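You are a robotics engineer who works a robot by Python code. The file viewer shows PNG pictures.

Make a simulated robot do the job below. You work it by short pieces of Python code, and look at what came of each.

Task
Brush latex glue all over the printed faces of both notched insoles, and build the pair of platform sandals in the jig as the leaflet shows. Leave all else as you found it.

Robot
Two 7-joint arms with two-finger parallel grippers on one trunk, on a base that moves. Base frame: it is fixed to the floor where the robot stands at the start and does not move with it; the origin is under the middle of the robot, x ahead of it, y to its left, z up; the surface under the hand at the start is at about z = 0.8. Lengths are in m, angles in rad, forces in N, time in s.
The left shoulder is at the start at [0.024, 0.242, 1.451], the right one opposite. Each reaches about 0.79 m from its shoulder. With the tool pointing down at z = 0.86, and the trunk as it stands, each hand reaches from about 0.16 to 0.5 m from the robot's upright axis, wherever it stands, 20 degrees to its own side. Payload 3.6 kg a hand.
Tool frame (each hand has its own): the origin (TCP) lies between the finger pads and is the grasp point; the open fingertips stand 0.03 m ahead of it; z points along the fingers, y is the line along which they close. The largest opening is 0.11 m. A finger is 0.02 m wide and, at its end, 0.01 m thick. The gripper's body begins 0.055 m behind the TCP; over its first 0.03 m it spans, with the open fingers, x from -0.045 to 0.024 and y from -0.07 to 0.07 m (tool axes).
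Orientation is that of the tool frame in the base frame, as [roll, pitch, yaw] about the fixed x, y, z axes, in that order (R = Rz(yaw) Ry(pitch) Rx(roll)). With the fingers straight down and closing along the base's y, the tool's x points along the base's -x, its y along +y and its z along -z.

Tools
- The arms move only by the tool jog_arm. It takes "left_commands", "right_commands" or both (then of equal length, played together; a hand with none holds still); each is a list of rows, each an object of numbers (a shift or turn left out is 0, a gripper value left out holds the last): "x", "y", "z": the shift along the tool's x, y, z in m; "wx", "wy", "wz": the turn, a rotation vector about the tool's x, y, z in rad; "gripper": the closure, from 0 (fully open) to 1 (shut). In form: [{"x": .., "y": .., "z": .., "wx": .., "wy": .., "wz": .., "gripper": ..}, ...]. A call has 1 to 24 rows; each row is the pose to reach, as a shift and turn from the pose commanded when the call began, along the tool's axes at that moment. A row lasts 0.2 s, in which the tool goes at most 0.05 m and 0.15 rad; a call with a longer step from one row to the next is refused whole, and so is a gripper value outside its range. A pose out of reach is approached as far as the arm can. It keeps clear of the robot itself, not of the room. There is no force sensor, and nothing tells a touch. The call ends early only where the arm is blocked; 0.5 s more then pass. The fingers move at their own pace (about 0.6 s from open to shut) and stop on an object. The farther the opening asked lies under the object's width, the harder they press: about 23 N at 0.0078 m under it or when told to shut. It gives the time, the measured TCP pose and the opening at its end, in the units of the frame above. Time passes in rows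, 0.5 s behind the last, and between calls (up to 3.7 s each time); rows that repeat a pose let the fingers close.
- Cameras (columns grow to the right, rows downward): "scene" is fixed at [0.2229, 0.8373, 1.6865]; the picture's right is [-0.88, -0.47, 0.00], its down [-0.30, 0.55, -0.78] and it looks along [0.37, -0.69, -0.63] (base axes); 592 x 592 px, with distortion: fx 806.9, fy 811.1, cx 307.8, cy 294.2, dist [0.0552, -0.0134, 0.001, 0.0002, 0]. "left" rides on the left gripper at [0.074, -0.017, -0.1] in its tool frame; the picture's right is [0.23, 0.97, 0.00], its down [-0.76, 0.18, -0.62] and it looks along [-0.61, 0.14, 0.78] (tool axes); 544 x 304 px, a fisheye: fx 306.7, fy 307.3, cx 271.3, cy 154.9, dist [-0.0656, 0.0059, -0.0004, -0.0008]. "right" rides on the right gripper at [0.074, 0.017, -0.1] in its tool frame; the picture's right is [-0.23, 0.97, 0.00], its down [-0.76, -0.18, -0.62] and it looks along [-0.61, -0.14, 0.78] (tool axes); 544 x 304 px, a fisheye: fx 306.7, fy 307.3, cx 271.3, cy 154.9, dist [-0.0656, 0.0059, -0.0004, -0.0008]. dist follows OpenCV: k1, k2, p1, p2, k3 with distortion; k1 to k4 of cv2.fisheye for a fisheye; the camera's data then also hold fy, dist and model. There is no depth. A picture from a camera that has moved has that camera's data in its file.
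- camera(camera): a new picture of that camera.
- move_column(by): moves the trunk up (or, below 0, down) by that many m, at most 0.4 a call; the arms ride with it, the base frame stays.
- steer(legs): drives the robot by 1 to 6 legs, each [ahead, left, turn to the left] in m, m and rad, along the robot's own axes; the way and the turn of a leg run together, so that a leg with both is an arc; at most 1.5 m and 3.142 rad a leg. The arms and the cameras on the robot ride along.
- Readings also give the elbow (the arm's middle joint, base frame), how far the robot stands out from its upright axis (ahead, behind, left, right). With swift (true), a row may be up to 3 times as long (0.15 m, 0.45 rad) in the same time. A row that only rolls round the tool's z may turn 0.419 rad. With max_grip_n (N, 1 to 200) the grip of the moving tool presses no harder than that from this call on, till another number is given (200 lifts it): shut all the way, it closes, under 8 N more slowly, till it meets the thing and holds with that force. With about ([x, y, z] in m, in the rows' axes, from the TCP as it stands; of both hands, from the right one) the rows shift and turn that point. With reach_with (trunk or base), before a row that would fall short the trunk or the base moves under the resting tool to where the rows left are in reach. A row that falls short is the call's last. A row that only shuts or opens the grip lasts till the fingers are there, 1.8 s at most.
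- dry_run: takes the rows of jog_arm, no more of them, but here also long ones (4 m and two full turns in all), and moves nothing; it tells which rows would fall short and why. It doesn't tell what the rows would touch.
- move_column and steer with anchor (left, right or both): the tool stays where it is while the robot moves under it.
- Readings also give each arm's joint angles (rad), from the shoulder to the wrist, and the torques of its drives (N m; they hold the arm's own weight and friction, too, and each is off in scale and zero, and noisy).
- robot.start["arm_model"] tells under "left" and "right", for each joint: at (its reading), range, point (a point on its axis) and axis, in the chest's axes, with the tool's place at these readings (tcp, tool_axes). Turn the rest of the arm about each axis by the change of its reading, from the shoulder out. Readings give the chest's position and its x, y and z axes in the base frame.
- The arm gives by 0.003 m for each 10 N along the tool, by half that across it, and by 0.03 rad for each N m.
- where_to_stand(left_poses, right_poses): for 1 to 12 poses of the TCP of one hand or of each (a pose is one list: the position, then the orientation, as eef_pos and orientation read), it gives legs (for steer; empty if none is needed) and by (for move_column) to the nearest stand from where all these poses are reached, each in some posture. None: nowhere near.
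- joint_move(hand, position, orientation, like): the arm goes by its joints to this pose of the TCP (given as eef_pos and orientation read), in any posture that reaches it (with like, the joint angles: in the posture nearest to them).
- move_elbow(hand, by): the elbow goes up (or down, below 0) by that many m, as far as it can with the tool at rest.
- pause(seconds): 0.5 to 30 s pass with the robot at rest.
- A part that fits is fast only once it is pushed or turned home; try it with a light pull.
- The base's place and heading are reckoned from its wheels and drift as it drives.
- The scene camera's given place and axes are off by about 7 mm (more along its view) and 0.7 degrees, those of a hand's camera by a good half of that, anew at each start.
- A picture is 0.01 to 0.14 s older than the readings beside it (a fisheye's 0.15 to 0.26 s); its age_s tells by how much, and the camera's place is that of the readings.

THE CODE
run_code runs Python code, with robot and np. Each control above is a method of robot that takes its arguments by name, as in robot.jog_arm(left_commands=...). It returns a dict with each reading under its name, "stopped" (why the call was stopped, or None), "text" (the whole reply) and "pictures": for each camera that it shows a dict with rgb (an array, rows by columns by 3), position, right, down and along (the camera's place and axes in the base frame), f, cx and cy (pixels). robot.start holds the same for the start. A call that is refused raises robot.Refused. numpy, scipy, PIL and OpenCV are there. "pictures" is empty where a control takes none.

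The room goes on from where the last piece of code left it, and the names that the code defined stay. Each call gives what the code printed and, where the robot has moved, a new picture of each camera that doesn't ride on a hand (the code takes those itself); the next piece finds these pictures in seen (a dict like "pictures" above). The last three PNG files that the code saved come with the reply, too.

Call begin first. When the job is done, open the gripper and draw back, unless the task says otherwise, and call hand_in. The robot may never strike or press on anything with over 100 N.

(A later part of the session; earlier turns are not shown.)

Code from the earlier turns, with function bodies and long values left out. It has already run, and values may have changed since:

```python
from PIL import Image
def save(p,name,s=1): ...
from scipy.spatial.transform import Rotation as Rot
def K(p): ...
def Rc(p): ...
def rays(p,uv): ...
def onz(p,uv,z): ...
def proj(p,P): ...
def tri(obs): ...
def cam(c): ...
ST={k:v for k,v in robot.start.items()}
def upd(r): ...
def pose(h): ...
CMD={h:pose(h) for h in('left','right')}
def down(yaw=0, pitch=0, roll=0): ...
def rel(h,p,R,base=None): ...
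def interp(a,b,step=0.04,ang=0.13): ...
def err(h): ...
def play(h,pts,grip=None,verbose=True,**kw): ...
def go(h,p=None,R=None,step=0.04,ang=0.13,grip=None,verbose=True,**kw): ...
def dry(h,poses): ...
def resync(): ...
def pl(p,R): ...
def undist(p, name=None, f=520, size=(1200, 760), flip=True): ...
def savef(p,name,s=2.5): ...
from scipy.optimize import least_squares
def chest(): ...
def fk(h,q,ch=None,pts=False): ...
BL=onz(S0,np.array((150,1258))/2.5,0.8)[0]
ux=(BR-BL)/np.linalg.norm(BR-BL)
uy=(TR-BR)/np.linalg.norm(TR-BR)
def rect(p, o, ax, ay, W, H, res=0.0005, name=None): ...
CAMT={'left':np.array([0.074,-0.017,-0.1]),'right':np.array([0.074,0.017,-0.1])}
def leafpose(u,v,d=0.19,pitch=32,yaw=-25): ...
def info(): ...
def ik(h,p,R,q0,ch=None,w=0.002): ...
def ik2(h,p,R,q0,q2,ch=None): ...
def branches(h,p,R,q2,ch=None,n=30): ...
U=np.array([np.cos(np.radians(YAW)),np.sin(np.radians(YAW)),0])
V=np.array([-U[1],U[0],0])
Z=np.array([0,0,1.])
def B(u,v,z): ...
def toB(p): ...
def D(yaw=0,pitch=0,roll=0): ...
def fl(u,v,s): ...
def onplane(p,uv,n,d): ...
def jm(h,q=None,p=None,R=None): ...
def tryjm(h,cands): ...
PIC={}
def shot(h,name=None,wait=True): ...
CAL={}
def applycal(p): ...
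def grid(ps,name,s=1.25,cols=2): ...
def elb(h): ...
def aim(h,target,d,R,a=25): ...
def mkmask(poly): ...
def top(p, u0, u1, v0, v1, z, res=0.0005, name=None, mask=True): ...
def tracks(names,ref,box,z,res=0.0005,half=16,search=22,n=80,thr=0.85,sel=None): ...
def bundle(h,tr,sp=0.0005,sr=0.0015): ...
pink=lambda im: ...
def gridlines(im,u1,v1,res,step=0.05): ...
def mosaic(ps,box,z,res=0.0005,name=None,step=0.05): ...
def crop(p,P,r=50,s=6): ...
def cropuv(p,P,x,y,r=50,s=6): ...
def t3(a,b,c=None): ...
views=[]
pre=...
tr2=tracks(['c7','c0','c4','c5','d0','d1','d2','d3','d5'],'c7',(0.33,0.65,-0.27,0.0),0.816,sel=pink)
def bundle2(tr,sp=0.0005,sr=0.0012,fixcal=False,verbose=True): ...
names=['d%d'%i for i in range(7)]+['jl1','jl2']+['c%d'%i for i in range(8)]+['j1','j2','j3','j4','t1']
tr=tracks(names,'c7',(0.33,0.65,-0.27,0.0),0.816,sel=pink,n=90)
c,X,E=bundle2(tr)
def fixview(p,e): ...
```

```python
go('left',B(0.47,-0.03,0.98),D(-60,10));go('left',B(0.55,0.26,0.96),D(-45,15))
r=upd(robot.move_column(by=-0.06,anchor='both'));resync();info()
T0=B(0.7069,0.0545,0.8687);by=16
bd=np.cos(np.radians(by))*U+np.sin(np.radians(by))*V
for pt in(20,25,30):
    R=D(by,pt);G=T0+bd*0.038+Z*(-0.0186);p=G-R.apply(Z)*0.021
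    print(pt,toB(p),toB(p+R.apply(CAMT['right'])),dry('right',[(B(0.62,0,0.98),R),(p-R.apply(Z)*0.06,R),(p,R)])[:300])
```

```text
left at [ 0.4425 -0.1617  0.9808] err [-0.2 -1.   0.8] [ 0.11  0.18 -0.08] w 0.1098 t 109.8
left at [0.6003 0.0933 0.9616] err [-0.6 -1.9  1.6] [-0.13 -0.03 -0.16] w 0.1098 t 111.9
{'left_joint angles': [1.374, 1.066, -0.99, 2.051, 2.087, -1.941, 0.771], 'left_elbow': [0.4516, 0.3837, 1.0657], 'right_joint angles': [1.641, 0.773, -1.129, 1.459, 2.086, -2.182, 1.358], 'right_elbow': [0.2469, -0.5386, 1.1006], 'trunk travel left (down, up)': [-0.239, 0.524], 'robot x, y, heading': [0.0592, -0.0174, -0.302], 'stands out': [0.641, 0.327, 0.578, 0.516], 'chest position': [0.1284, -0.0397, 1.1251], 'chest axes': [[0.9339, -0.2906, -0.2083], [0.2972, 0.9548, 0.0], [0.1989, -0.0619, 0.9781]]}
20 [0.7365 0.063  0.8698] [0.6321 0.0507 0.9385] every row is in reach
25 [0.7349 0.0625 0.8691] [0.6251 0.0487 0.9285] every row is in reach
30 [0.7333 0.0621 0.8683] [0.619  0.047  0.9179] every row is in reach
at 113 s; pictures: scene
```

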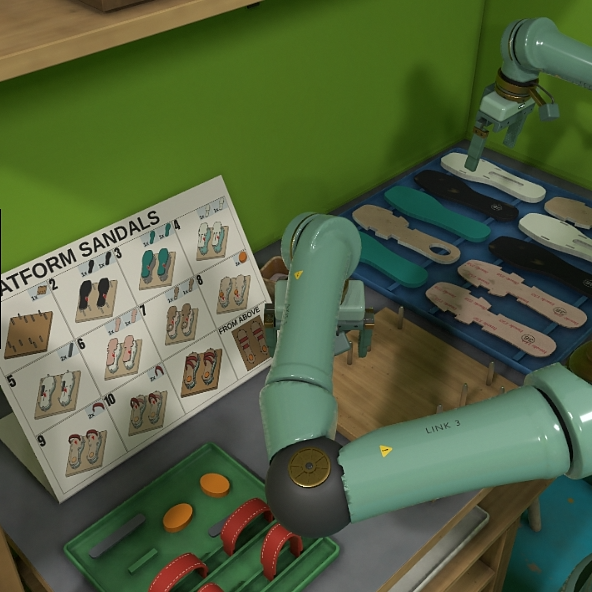

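```python
go('left',B(0.62,0.47,0.95),D(-50,10))
go('right',B(0.62,-0.05,0.98),D(by,20))
Rb=D(by,25);G=T0+bd*0.038+Z*(-0.0186);pb=G-Rb.apply(Z)*0.021
go('right',pb-Rb.apply(Z)*0.075,Rb)
p=shot('right','p3');savef(p,'a.png',2.5)
Image.fromarray(np.hstack([top(PIC[k],0.68,0.85,0.0,0.14,0.852,0.00025)[0] for k in('p1','p3')])).save('b.png')
```

```text
left at [0.7278 0.2786 0.9475] err [ 0.8  1.5 -2.5] [-0.39  0.11 -0.19] w 0.1098 t 115.1
right at [ 0.5804 -0.222   0.9805] err [-0.6  0.   0.5] [-0.19  0.12 -0.15] w 0.1097 t 117.0
right at [ 0.6915 -0.144   0.9351] err [ 0.3  2.1 -2. ] [-0.02  0.36  0.14] w 0.1097 t 118.8
at 119 s; pictures: scene, a.png, b.png
```

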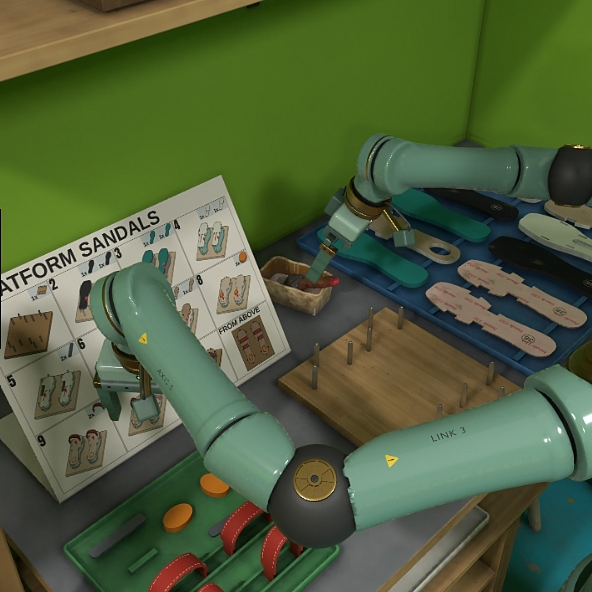

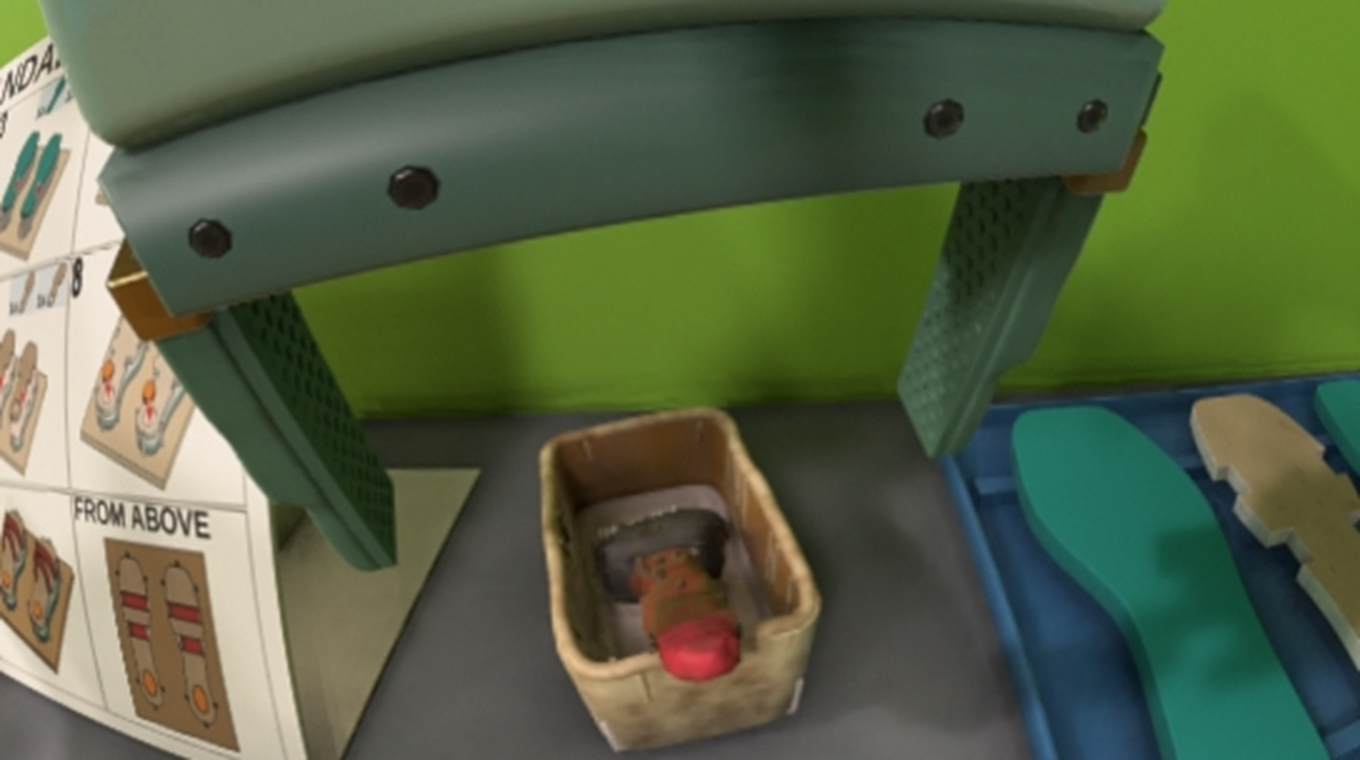

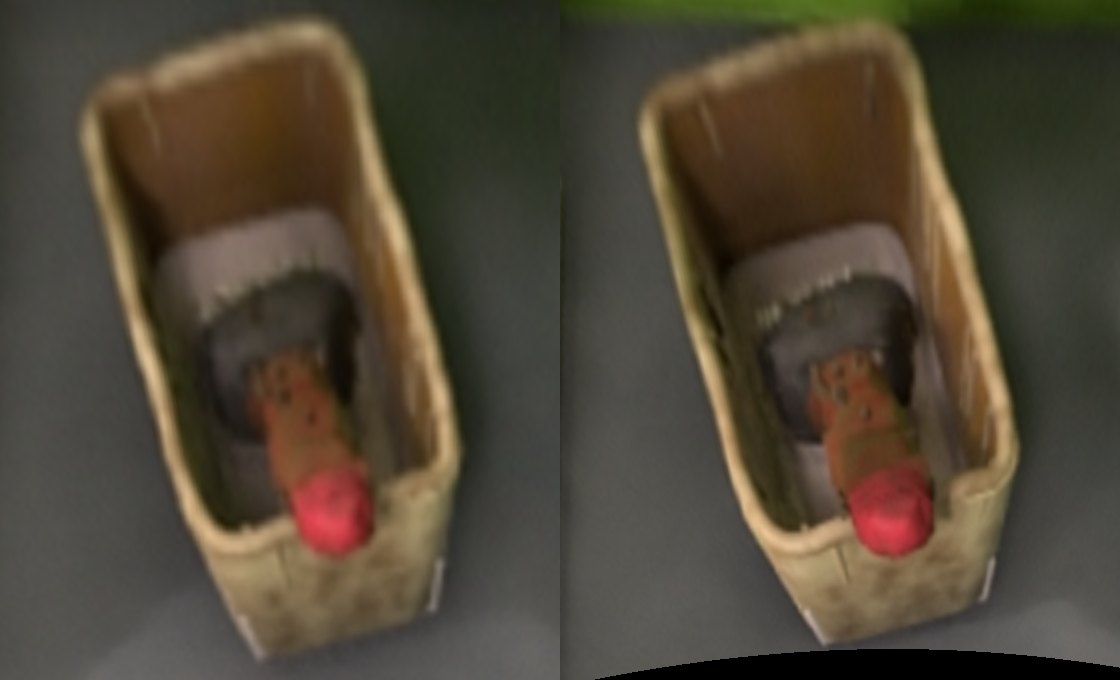

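```python
def grip(h,w,**kw):
    g=float(np.clip(1-w/0.11,0,1))
    r=upd(robot.jog_arm(**{h+'_commands':[dict(gripper=g)]},**kw));print(h,'width',ST[h+'_gripper_width'],r['stopped'])
    return ST[h+'_gripper_width']
def fine(h,p,R,n=3,tol=0.0006,atol=0.15,verbose=True):
    p=np.array(p,float)
    for i in range(n):
        pm,Rm=pose(h);e=p-pm;a=(R*Rm.inv())
        if np.linalg.norm(e)<tol and np.degrees(a.magnitude())<atol: break
        if np.linalg.norm(e)>0.006: print('fine: big error',e);break
        k=1.0 if i==0 else 0.7
        play(h,[(CMD[h][0]+k*e,Rot.from_rotvec(k*a.as_rotvec())*CMD[h][1])],verbose=False)
    pm,Rm=pose(h)
    if verbose: print(h,'fine',toB(pm),np.round(toB(pm-p)*1000,1),np.round(np.degrees(toB((Rm*R.inv()).as_rotvec())),2),i)
def shift(h,d,**kw): return go(h,CMD[h][0]+np.array(d),**kw)
grip('right',0.032)
G=B(0.7434,0.0638,0.8501);pb=G-Rb.apply(Z)*0.021
go('right',pb-Rb.apply(Z)*0.03,Rb,step=0.02);fine('right',pb-Rb.apply(Z)*0.03,Rb)
p=shot('right');savef(p,'a.png',2)
Image.fromarray(crop(cam('scene'),G,50,8)).save('b.png')
```

```text
right width 0.0316 None
right at [ 0.7095 -0.1465  0.8932] err [-0.4  0.8 -3.1] [0.08 0.36 0.19] w 0.0316 t 121.3
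right fine [0.7239 0.0575 0.8949] [ 1.2 -0.4 -1.4] [ 0.16 -0.05 -0.01] 2
at 124 s; pictures: scene, a.png, b.png
```

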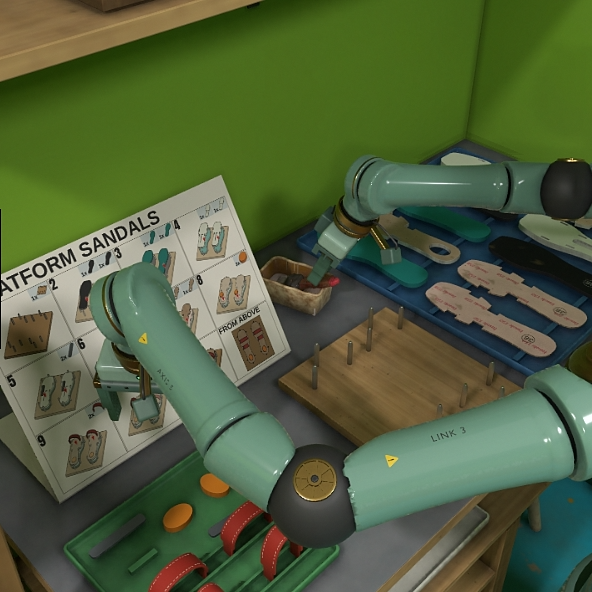

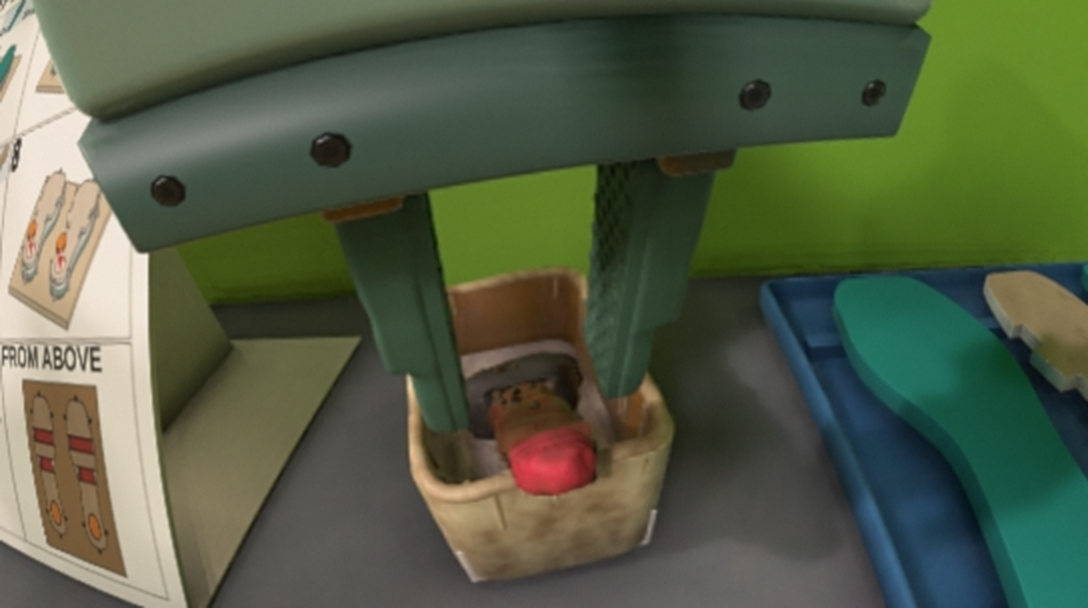

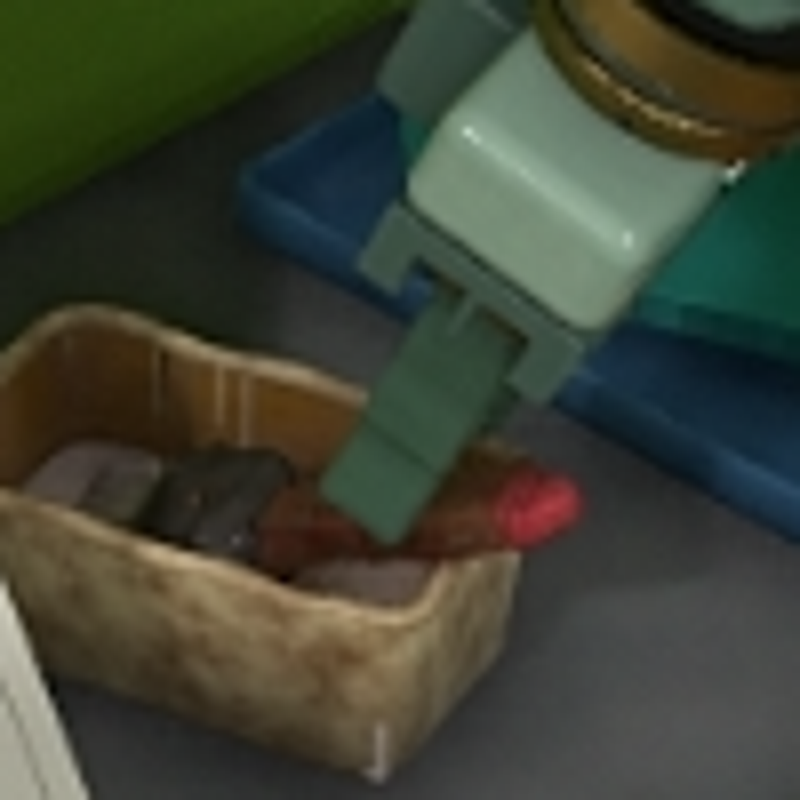

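```python
shift('right',Rb.apply(Z)*0.028,step=0.01)
print(toB(pose('right')[0]-pb))
grip('right',0.0,max_grip_n=30)
p=shot('right');savef(p,'a.png',2)
Image.fromarray(crop(cam('scene'),G,50,8)).save('b.png')
BRUSH_PICK=(pose('right'),CMD['right']);print(toB(pose('right')[0]))
```

```text
right at [ 0.723  -0.1485  0.871 ] err [ 0.2  0.4 -1.3] [ 0.18  0.01 -0.03] w 0.0316 t 124.7
[ 0.0007 -0.001   0.0019]
right width 0.0218 None
[0.736  0.0602 0.8705]
at 126 s; pictures: scene, a.png, b.png
```

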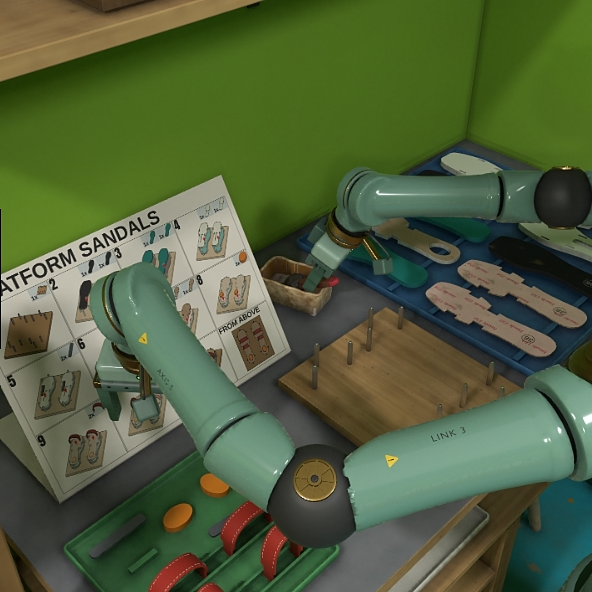

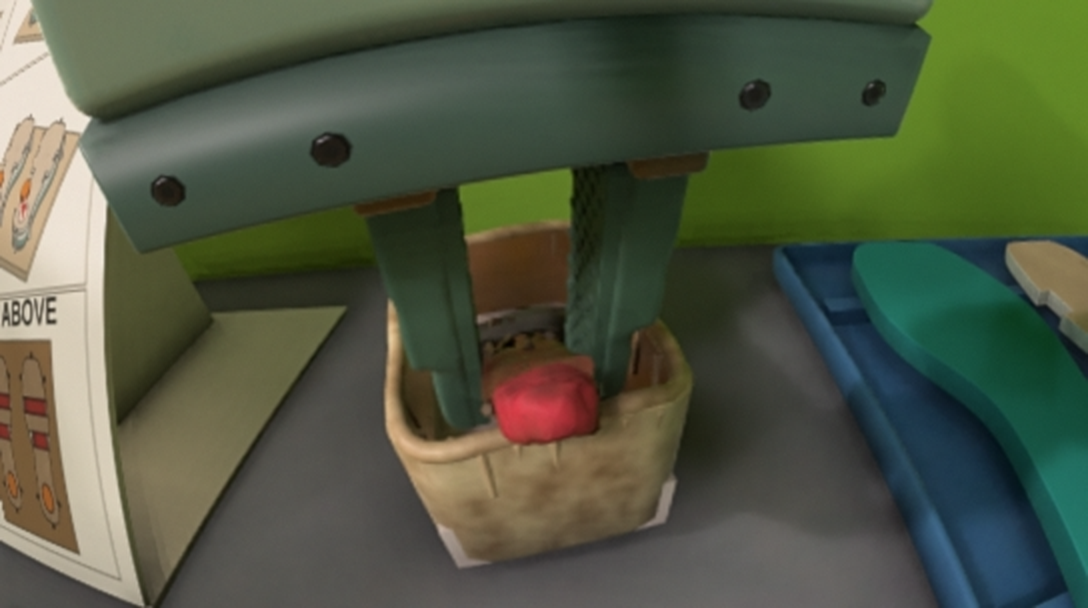

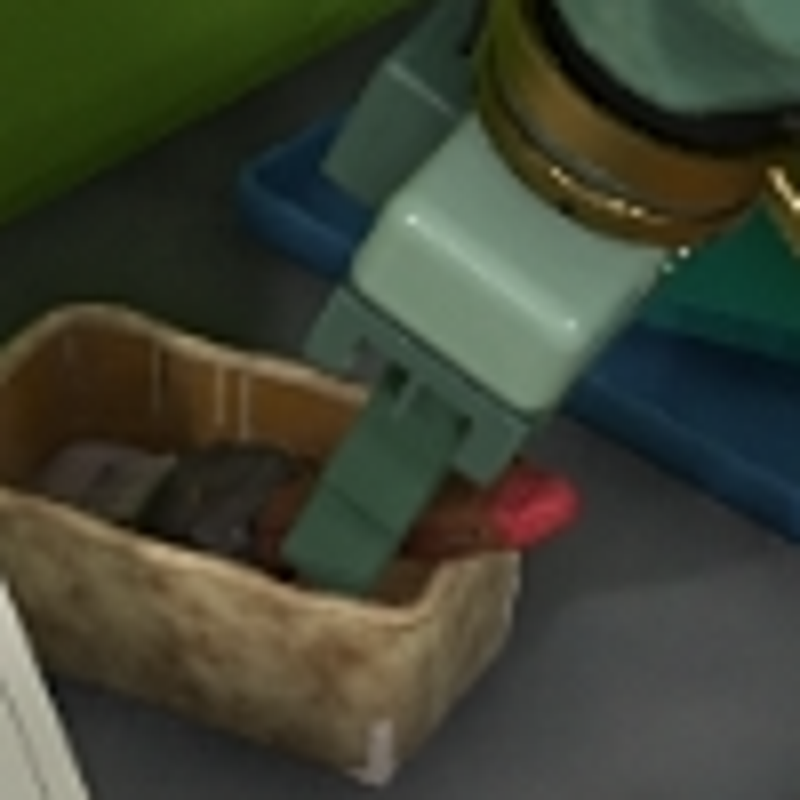

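```python
shift('right',Z*0.07-bd*0.01,step=0.015)
go('left',B(0.58,0.21,0.93),D(-35,30))
p=shot('left','b1');savef(p,'a.png',2.5)
S=cam('scene');Image.fromarray(crop(S,G+Z*0.04,50,8)).save('b.png')
PIC['b1']['rt']=pose('right')
```

```text
right at [ 0.7123 -0.1486  0.941 ] err [-0.5  0.3 -1.3] [0.18 0.13 0.03] w 0.022 t 127.2
left at [0.6172 0.0398 0.9291] err [ 1.6  1.  -0.9] [-0.09 -0.11  0.18] w 0.1098 t 129.3
at 130 s; pictures: scene, a.png, b.png
```

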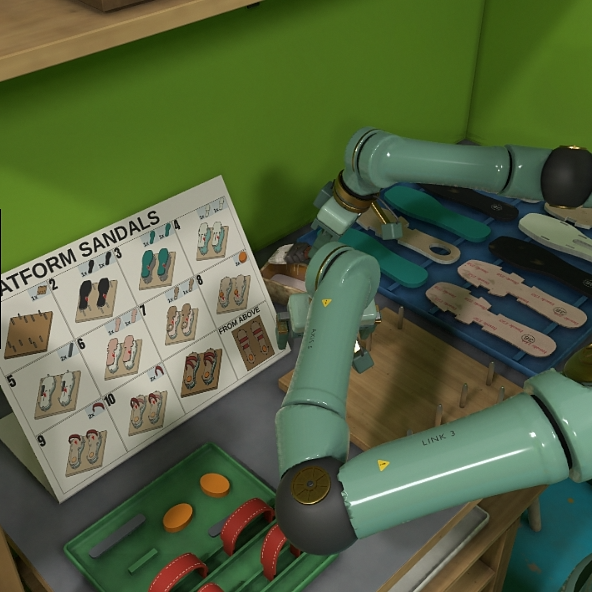

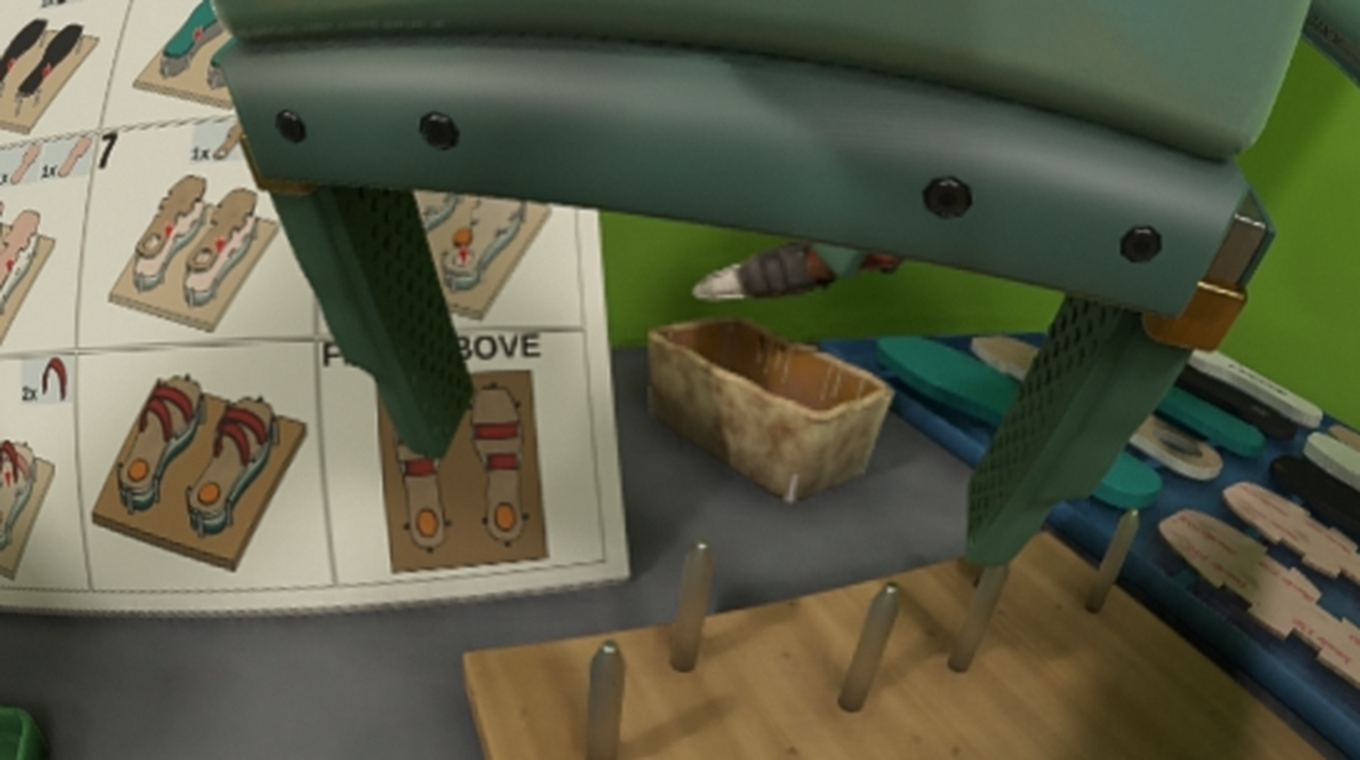

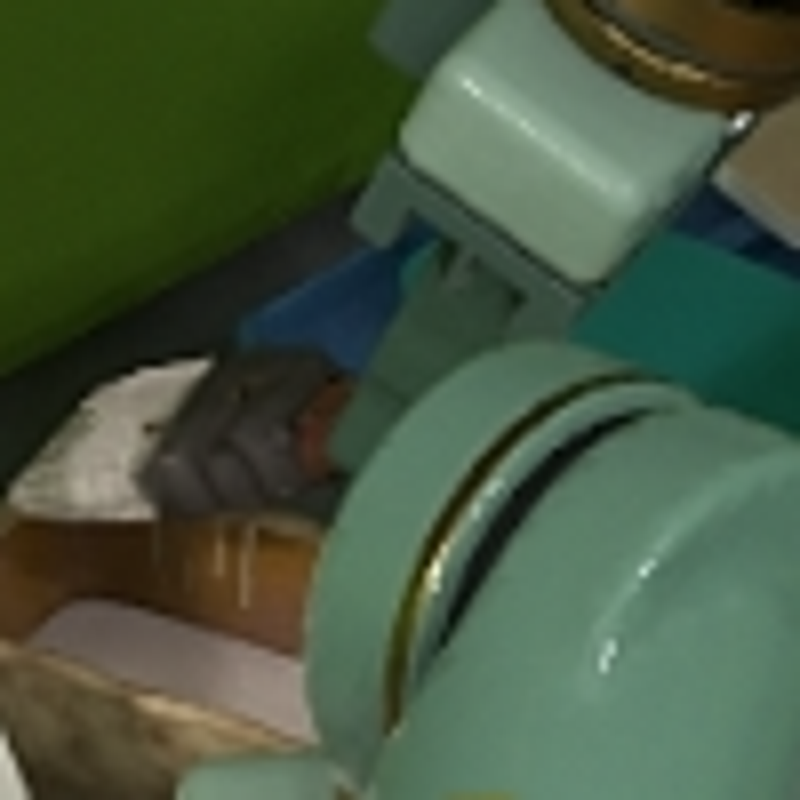

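```python
pk,Rk=BRUSH_PICK[0]
TIP=Rk.inv().apply(B(0.815,0.083,0.81)-pk);print(TIP)
go('left',B(0.50,0.16,0.93),D(-90,25))
def tippose(u,v,z,R): return B(u,v,z)-R.apply(TIP)
Rp=D(0,0)
go('right',B(0.66,-0.08,0.97),D(5,15))
go('right',tippose(0.50,-0.105,0.85,Rp),Rp)
print(ST['right_joint angles'],elb('right'))
go('left',B(0.48,0.08,0.915),D(-90,28))
p=shot('left','b2');savef(p,'a.png',2.5);p['rt']=pose('right')
p=shot('right','b3');savef(p,'b.png',2)
```

```text
[-0.0491  0.      0.0895]
left at [0.5266 0.0117 0.9285] err [ 1.8 -1.5 -1.5] [-0.32  0.06 -0.  ] w 0.1098 t 131.8
right at [ 0.614  -0.2624  0.9666] err [ 3.  -0.4 -3.4] [0.15 0.31 0.12] w 0.022 t 133.0
right at [ 0.4041 -0.2259  0.938 ] err [ 0.8  1.5 -1.5] [ 0.06  0.1  -0.24] w 0.022 t 134.6
[1.669, 0.56, -1.424, 2.169, 2.253, -2.094, 2.302] [ 0.4249 -0.392   1.0951]
left at [ 0.4831 -0.0607  0.9128] err [-0.1 -2.8 -2.2] [0.24 0.28 0.15] w 0.1098 t 135.7
at 137 s; pictures: scene, a.png, b.png
```

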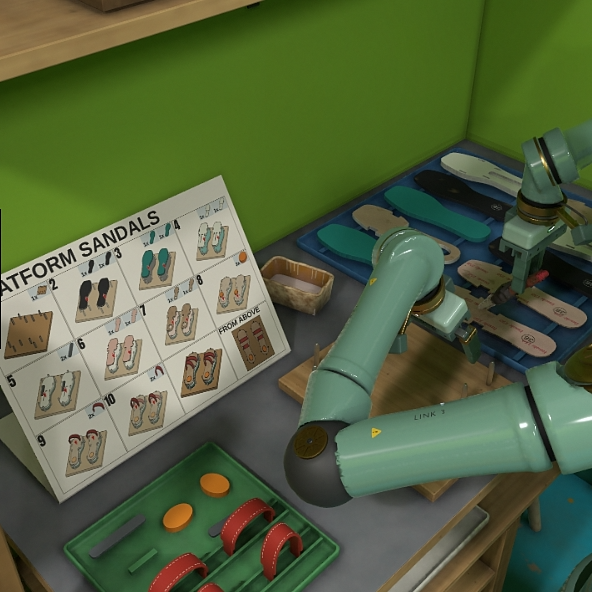

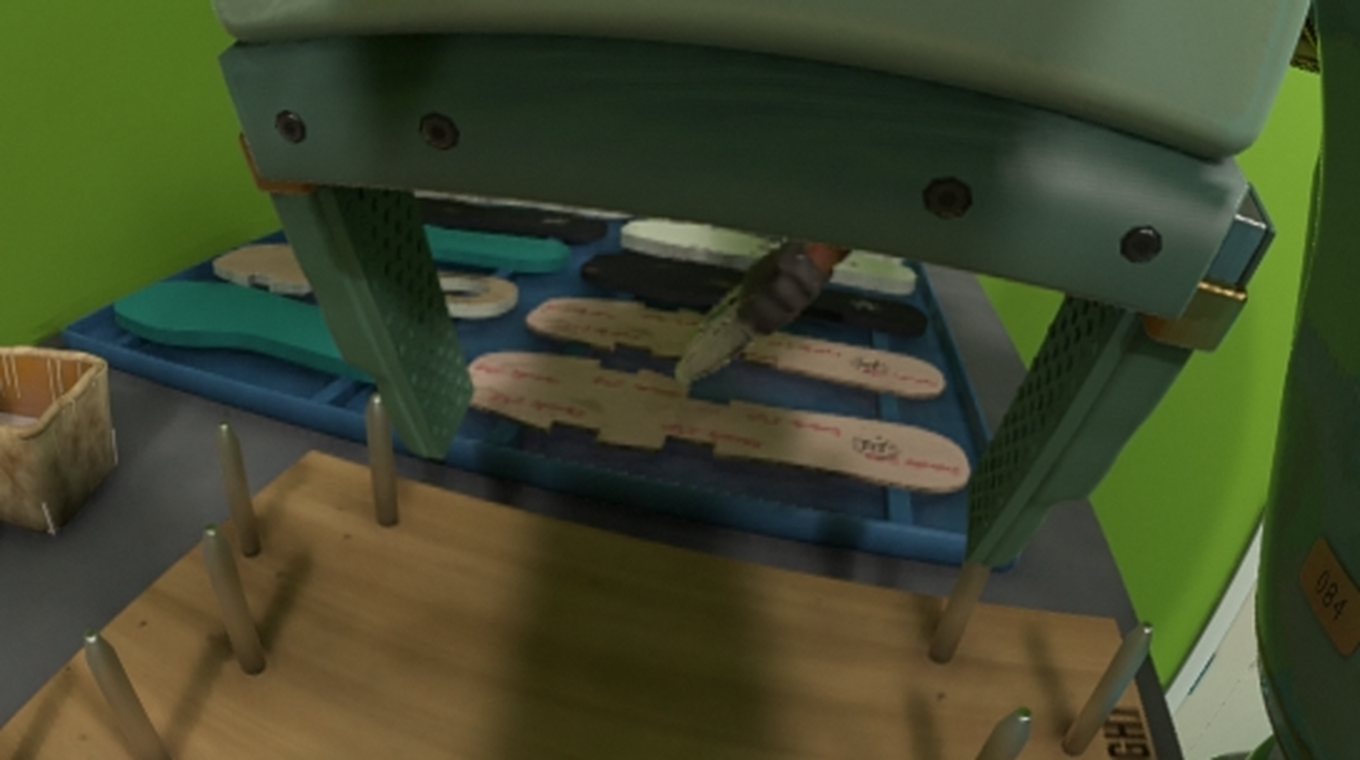

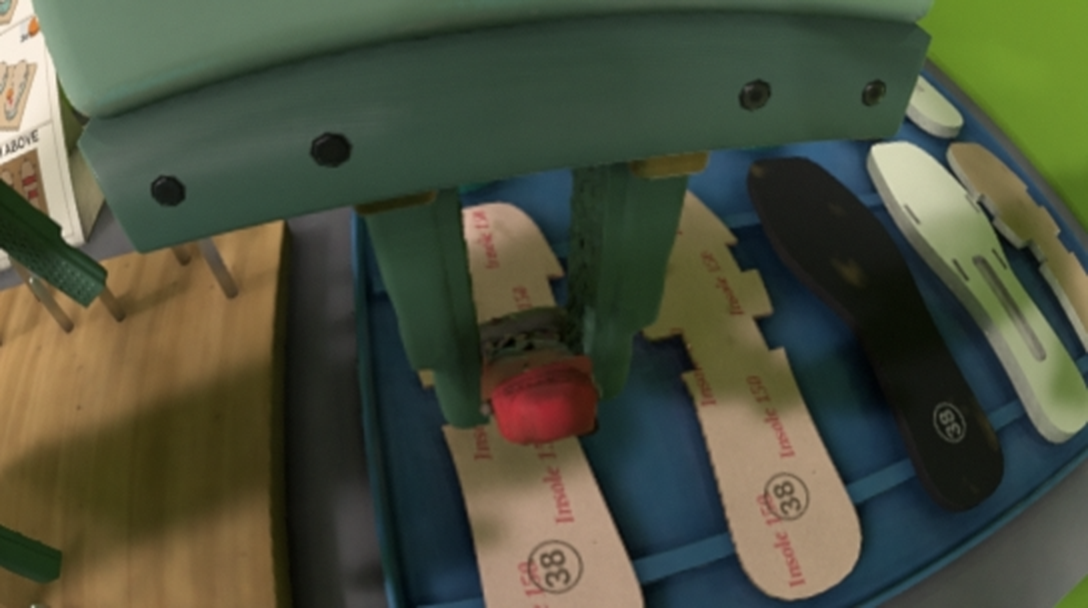

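```python
def intool(p,uv,y):
    pt,Rt=p['rt'];n=Rt.apply([0,1,0]);X=onplane(p,[uv],n,pt@n+y)[0];return Rt.inv().apply(X-pt)
for y in(0.02,0.015,0): print(y,intool(PIC['b2'],fl(683,388,2.5),y),intool(PIC['b1'],fl(693,294,2.5),y))
print('far corner',intool(PIC['b2'],fl(677,368,2.5),-0.02))
print('ferrule end',intool(PIC['b2'],fl(745,328,2.5),0.02),'ferrule start',intool(PIC['b2'],fl(812,272,2.5),0.015))
Image.fromarray(np.hstack([crop(PIC['b2'],B(0.49,-0.105,0.86),40,8),crop(PIC['b1'],B(0.79,0.08,0.89),40,8)])).save('a.png')
for v in(-0.08,-0.22):
  for pt in(0,-10):
    print(v,pt,dry('right',[(tippose(0.62,v,0.815,D(0,pt)),D(0,pt)),(tippose(0.375,v,0.815,D(0,pt)),D(0,pt))])[:250])
```

```text
0.02 [-0.0577  0.02    0.1022] [-0.0563  0.02    0.0979]
0.015 [-0.0584  0.015   0.1046] [-0.0604  0.015   0.1021]
0 [-0.0608  0.      0.1116] [-0.0726  0.      0.1146]
far corner [-0.0677 -0.02    0.1115]
ferrule end [-0.036   0.02    0.0719] ferrule start [-0.0137  0.015   0.0462]
-0.08 0 right hand would fall short: row 2 (row 2: the arm would meet the robot's body; short by 0.044 m and 0.0 rad; the last pose is in reach with the trunk moved by 0.15 m; with reach_with the robot looks for a place from which the rows are in reach)
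-0.08 -10 right hand would fall short: row 2 (row 2: the arm would meet the robot's body; short by 0.006 m and 0.0 rad; the last pose is in reach with the trunk moved by 0.05 m; with reach_with the robot looks for a place from which the rows are in reach)
-0.22 0 right hand would fall short: row 2 (row 2: joint 4 at its end (1 is at the shoulder); short by 0.062 m and 0.0 rad; the last pose is in reach with the trunk moved by 0.1 m; with reach_with the robot looks for a place from which the rows are in reach)
-0.22 -10 right hand would fall short: row 2 (row 2: joint 4 at its end (1 is at the shoulder); short by 0.013 m and 0.0 rad; the last pose is in reach with the trunk moved by 0.05 m; with reach_with the robot looks for a place from which the rows are in reach
at 137 s; pictures: scene, a.png
```

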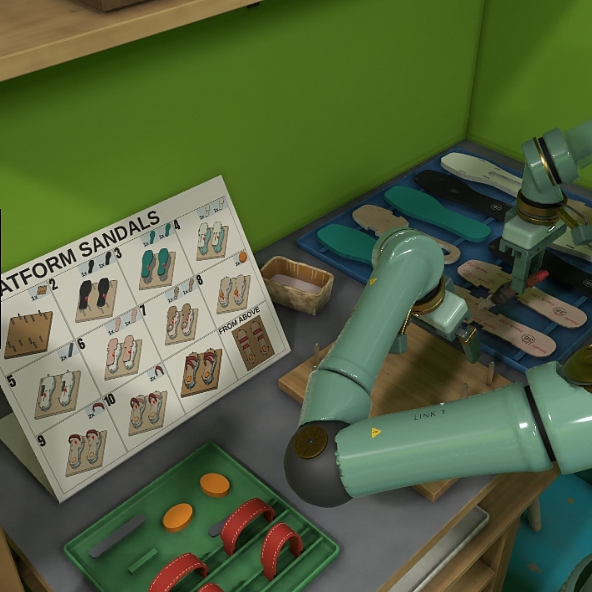

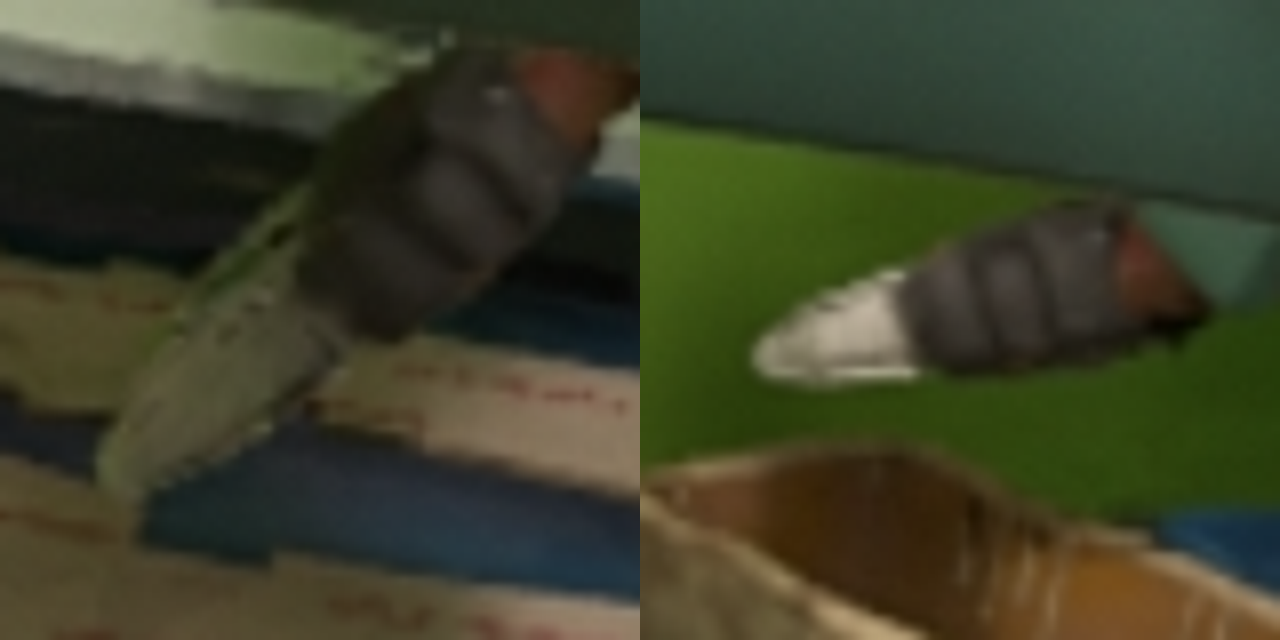

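```python
TIP=np.array([-0.058,0,0.102])
r=upd(robot.move_column(by=0.06,anchor='both'));resync();print(r['stopped'],ST['chest position'])
Rp=D(0,-12)
for v in(-0.08,-0.22): print(dry('right',[(tippose(0.62,v,0.815,Rp),Rp),(tippose(0.375,v,0.815,Rp),Rp)])[:250])
print(dry('right',[(tippose(0.80,0.08,0.807,D(by,22)),D(by,22))])[:250])
def tipnow(): p,R=pose('right');return toB(p+R.apply(TIP))
go('right',tippose(0.55,-0.102,0.835,Rp),Rp)
go('right',tippose(0.55,-0.102,0.820,Rp),Rp,step=0.01);print(tipnow())
p=shot('left','b4');p['rt']=pose('right')
go('right',tippose(0.46,-0.102,0.820,Rp),Rp,step=0.01);print(tipnow())
p=shot('left','b5');p['rt']=pose('right')
Image.fromarray(np.hstack([crop(PIC[k],B(0.51,-0.105,0.83),70,5) for k in('b4','b5')])).save('a.png')
```

```text
None [0.1082, -0.0338, 1.183]
every row is in reach
every row is in reach
every row is in reach
right at [ 0.4654 -0.2433  0.9465] err [ 0.2 -1.  -0.3] [ 0.25  0.32 -0.15] w 0.022 t 139.2
right at [ 0.4668 -0.2417  0.9323] err [1.6 0.6 0.5] [ 0.09  0.19 -0.13] w 0.022 t 139.9
[ 0.551  -0.101   0.8203]
right at [ 0.3782 -0.2194  0.9331] err [-0.6 -2.4  1.3] [ 0.06  0.08 -0.13] w 0.022 t 142.6
[ 0.4599 -0.1044  0.8212]
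at 143 s; pictures: scene, a.png
```

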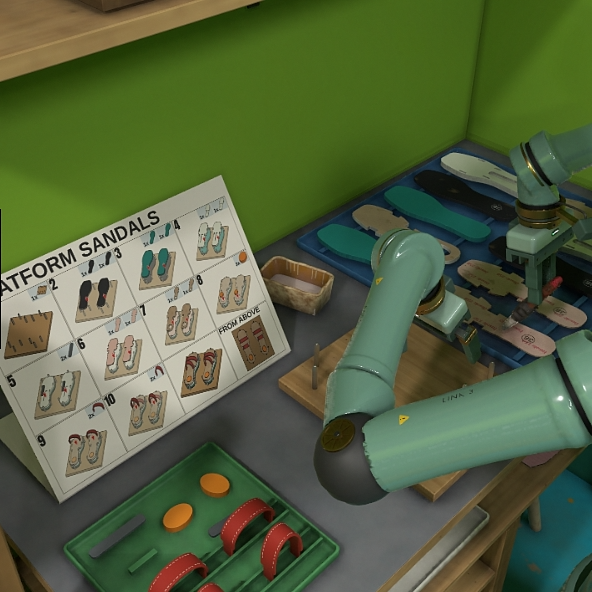

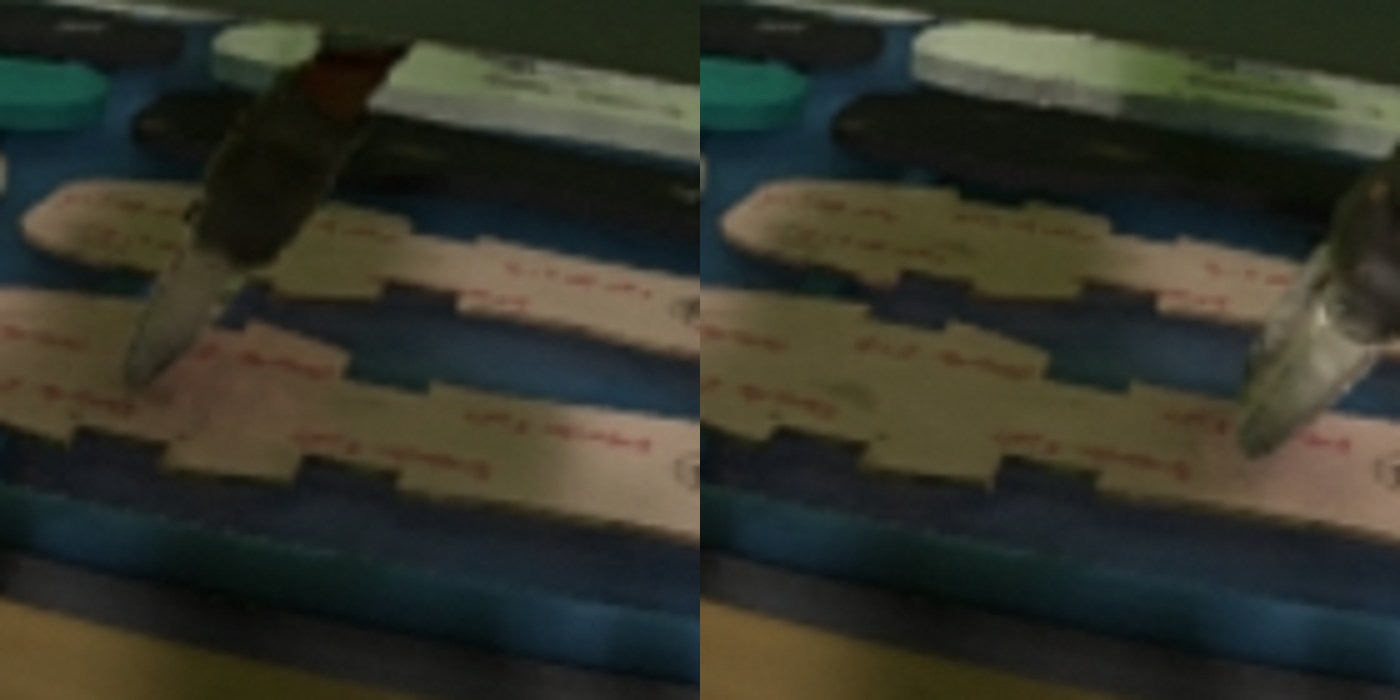

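```python
go('right',tippose(0.55,-0.102,0.824,Rp),Rp,step=0.03)
go('right',tippose(0.55,-0.102,0.8135,Rp),Rp,step=0.005);print(tipnow())
p=shot('left','b4');p['rt']=pose('right')
go('right',tippose(0.46,-0.102,0.8135,Rp),Rp,step=0.01);print(tipnow())
p=shot('left','b5');p['rt']=pose('right')
Image.fromarray(np.hstack([crop(PIC[k],B(0.51,-0.105,0.83),70,5) for k in('b4','b5')])).save('a.png')
p=shot('right',wait=False);savef(p,'b.png',2)
```

```text
right at [ 0.4658 -0.2427  0.9346] err [ 0.6 -0.4 -1.2] [ 0.09  0.19 -0.01] w 0.022 t 144.3
right at [ 0.4652 -0.2415  0.927 ] err [0.  0.8 1.7] [ 0.24 -0.1  -0.06] w 0.022 t 145.2
[ 0.5499 -0.1008  0.8152]
right at [ 0.3776 -0.217   0.9266] err [-1.2  0.   1.3] [ 0.14  0.17 -0.14] w 0.0219 t 147.9
[ 0.4585 -0.1022  0.8146]
at 148 s; pictures: scene, a.png, b.png
```

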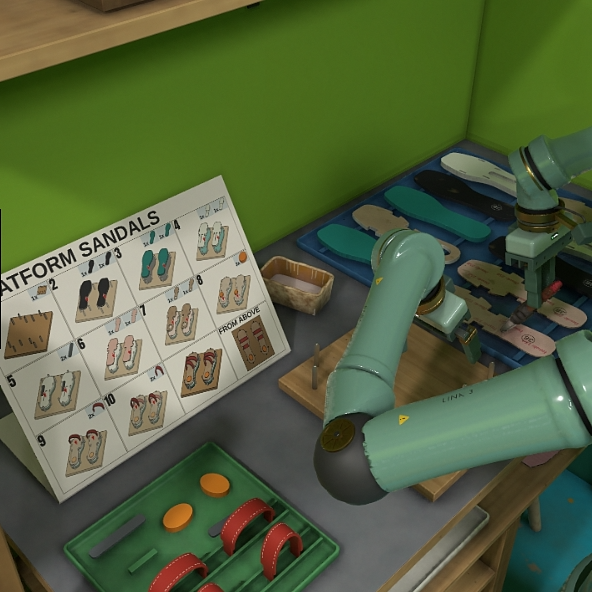

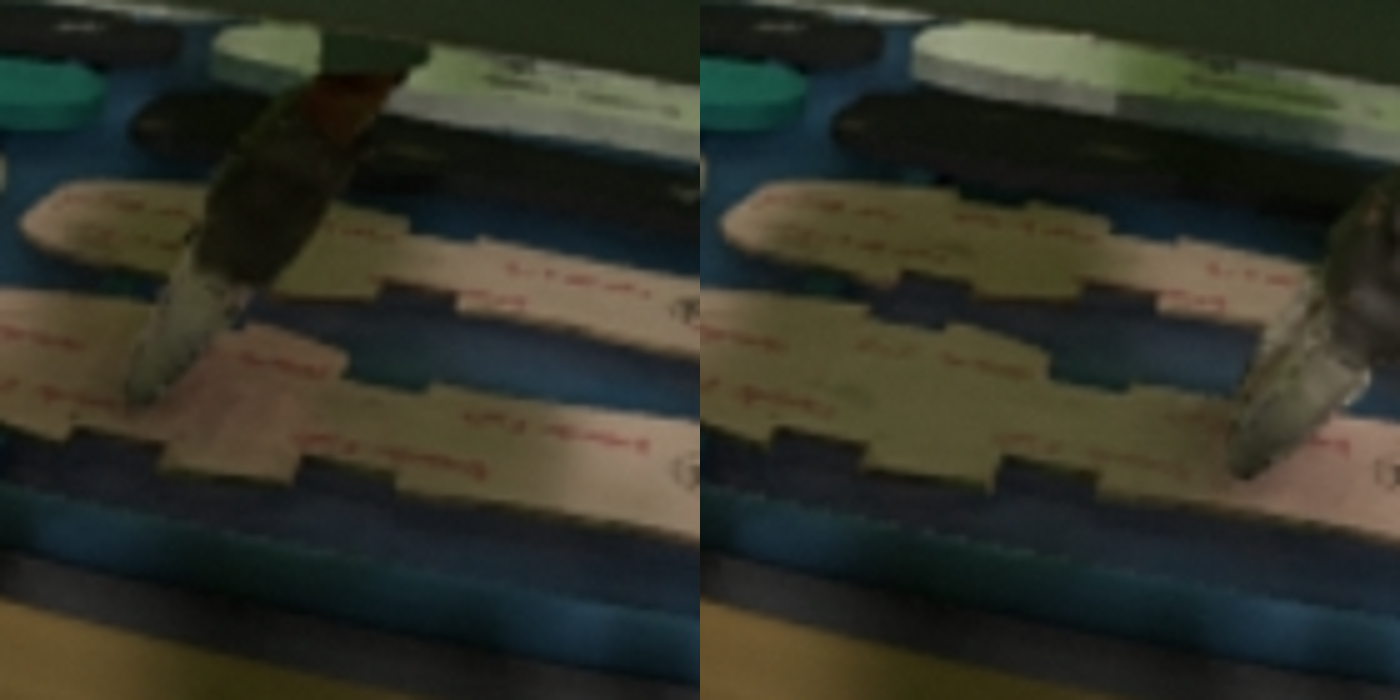

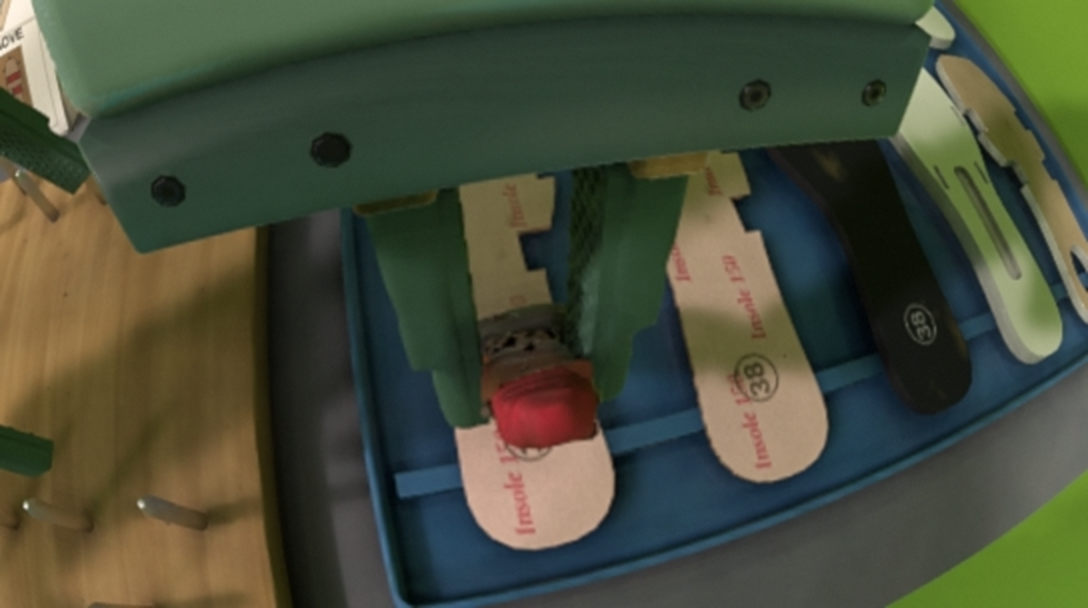

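```python
shift('right',Z*0.02,step=0.02)
go('right',tippose(0.58,-0.19,0.87,Rp),Rp)
p=shot('right','b6')
go('left',B(0.49,-0.03,0.95),D(-90,0))
p=shot('left','b7');savef(p,'a.png',2.5)
box=(0.37,0.63,-0.15,-0.05)
Image.fromarray(np.hstack([top(PIC[k],*box,0.8154,0.0003)[0] for k in('d1','b7','c7','b6')])).save('b.png')
```

```text
right at [ 0.3785 -0.2159  0.9462] err [-0.3  1.1  0.9] [ 0.11  0.06 -0.02] w 0.0219 t 149.1
right at [ 0.4684 -0.3362  0.9809] err [-0.9 -1.  -0.9] [ 0.11  0.06 -0.14] w 0.0219 t 150.4
left at [ 0.4621 -0.1663  0.9522] err [0.2 0.  2.2] [ 0.09 -0.3   0.1 ] w 0.1098 t 152.2
at 153 s; pictures: scene, a.png, b.png
```

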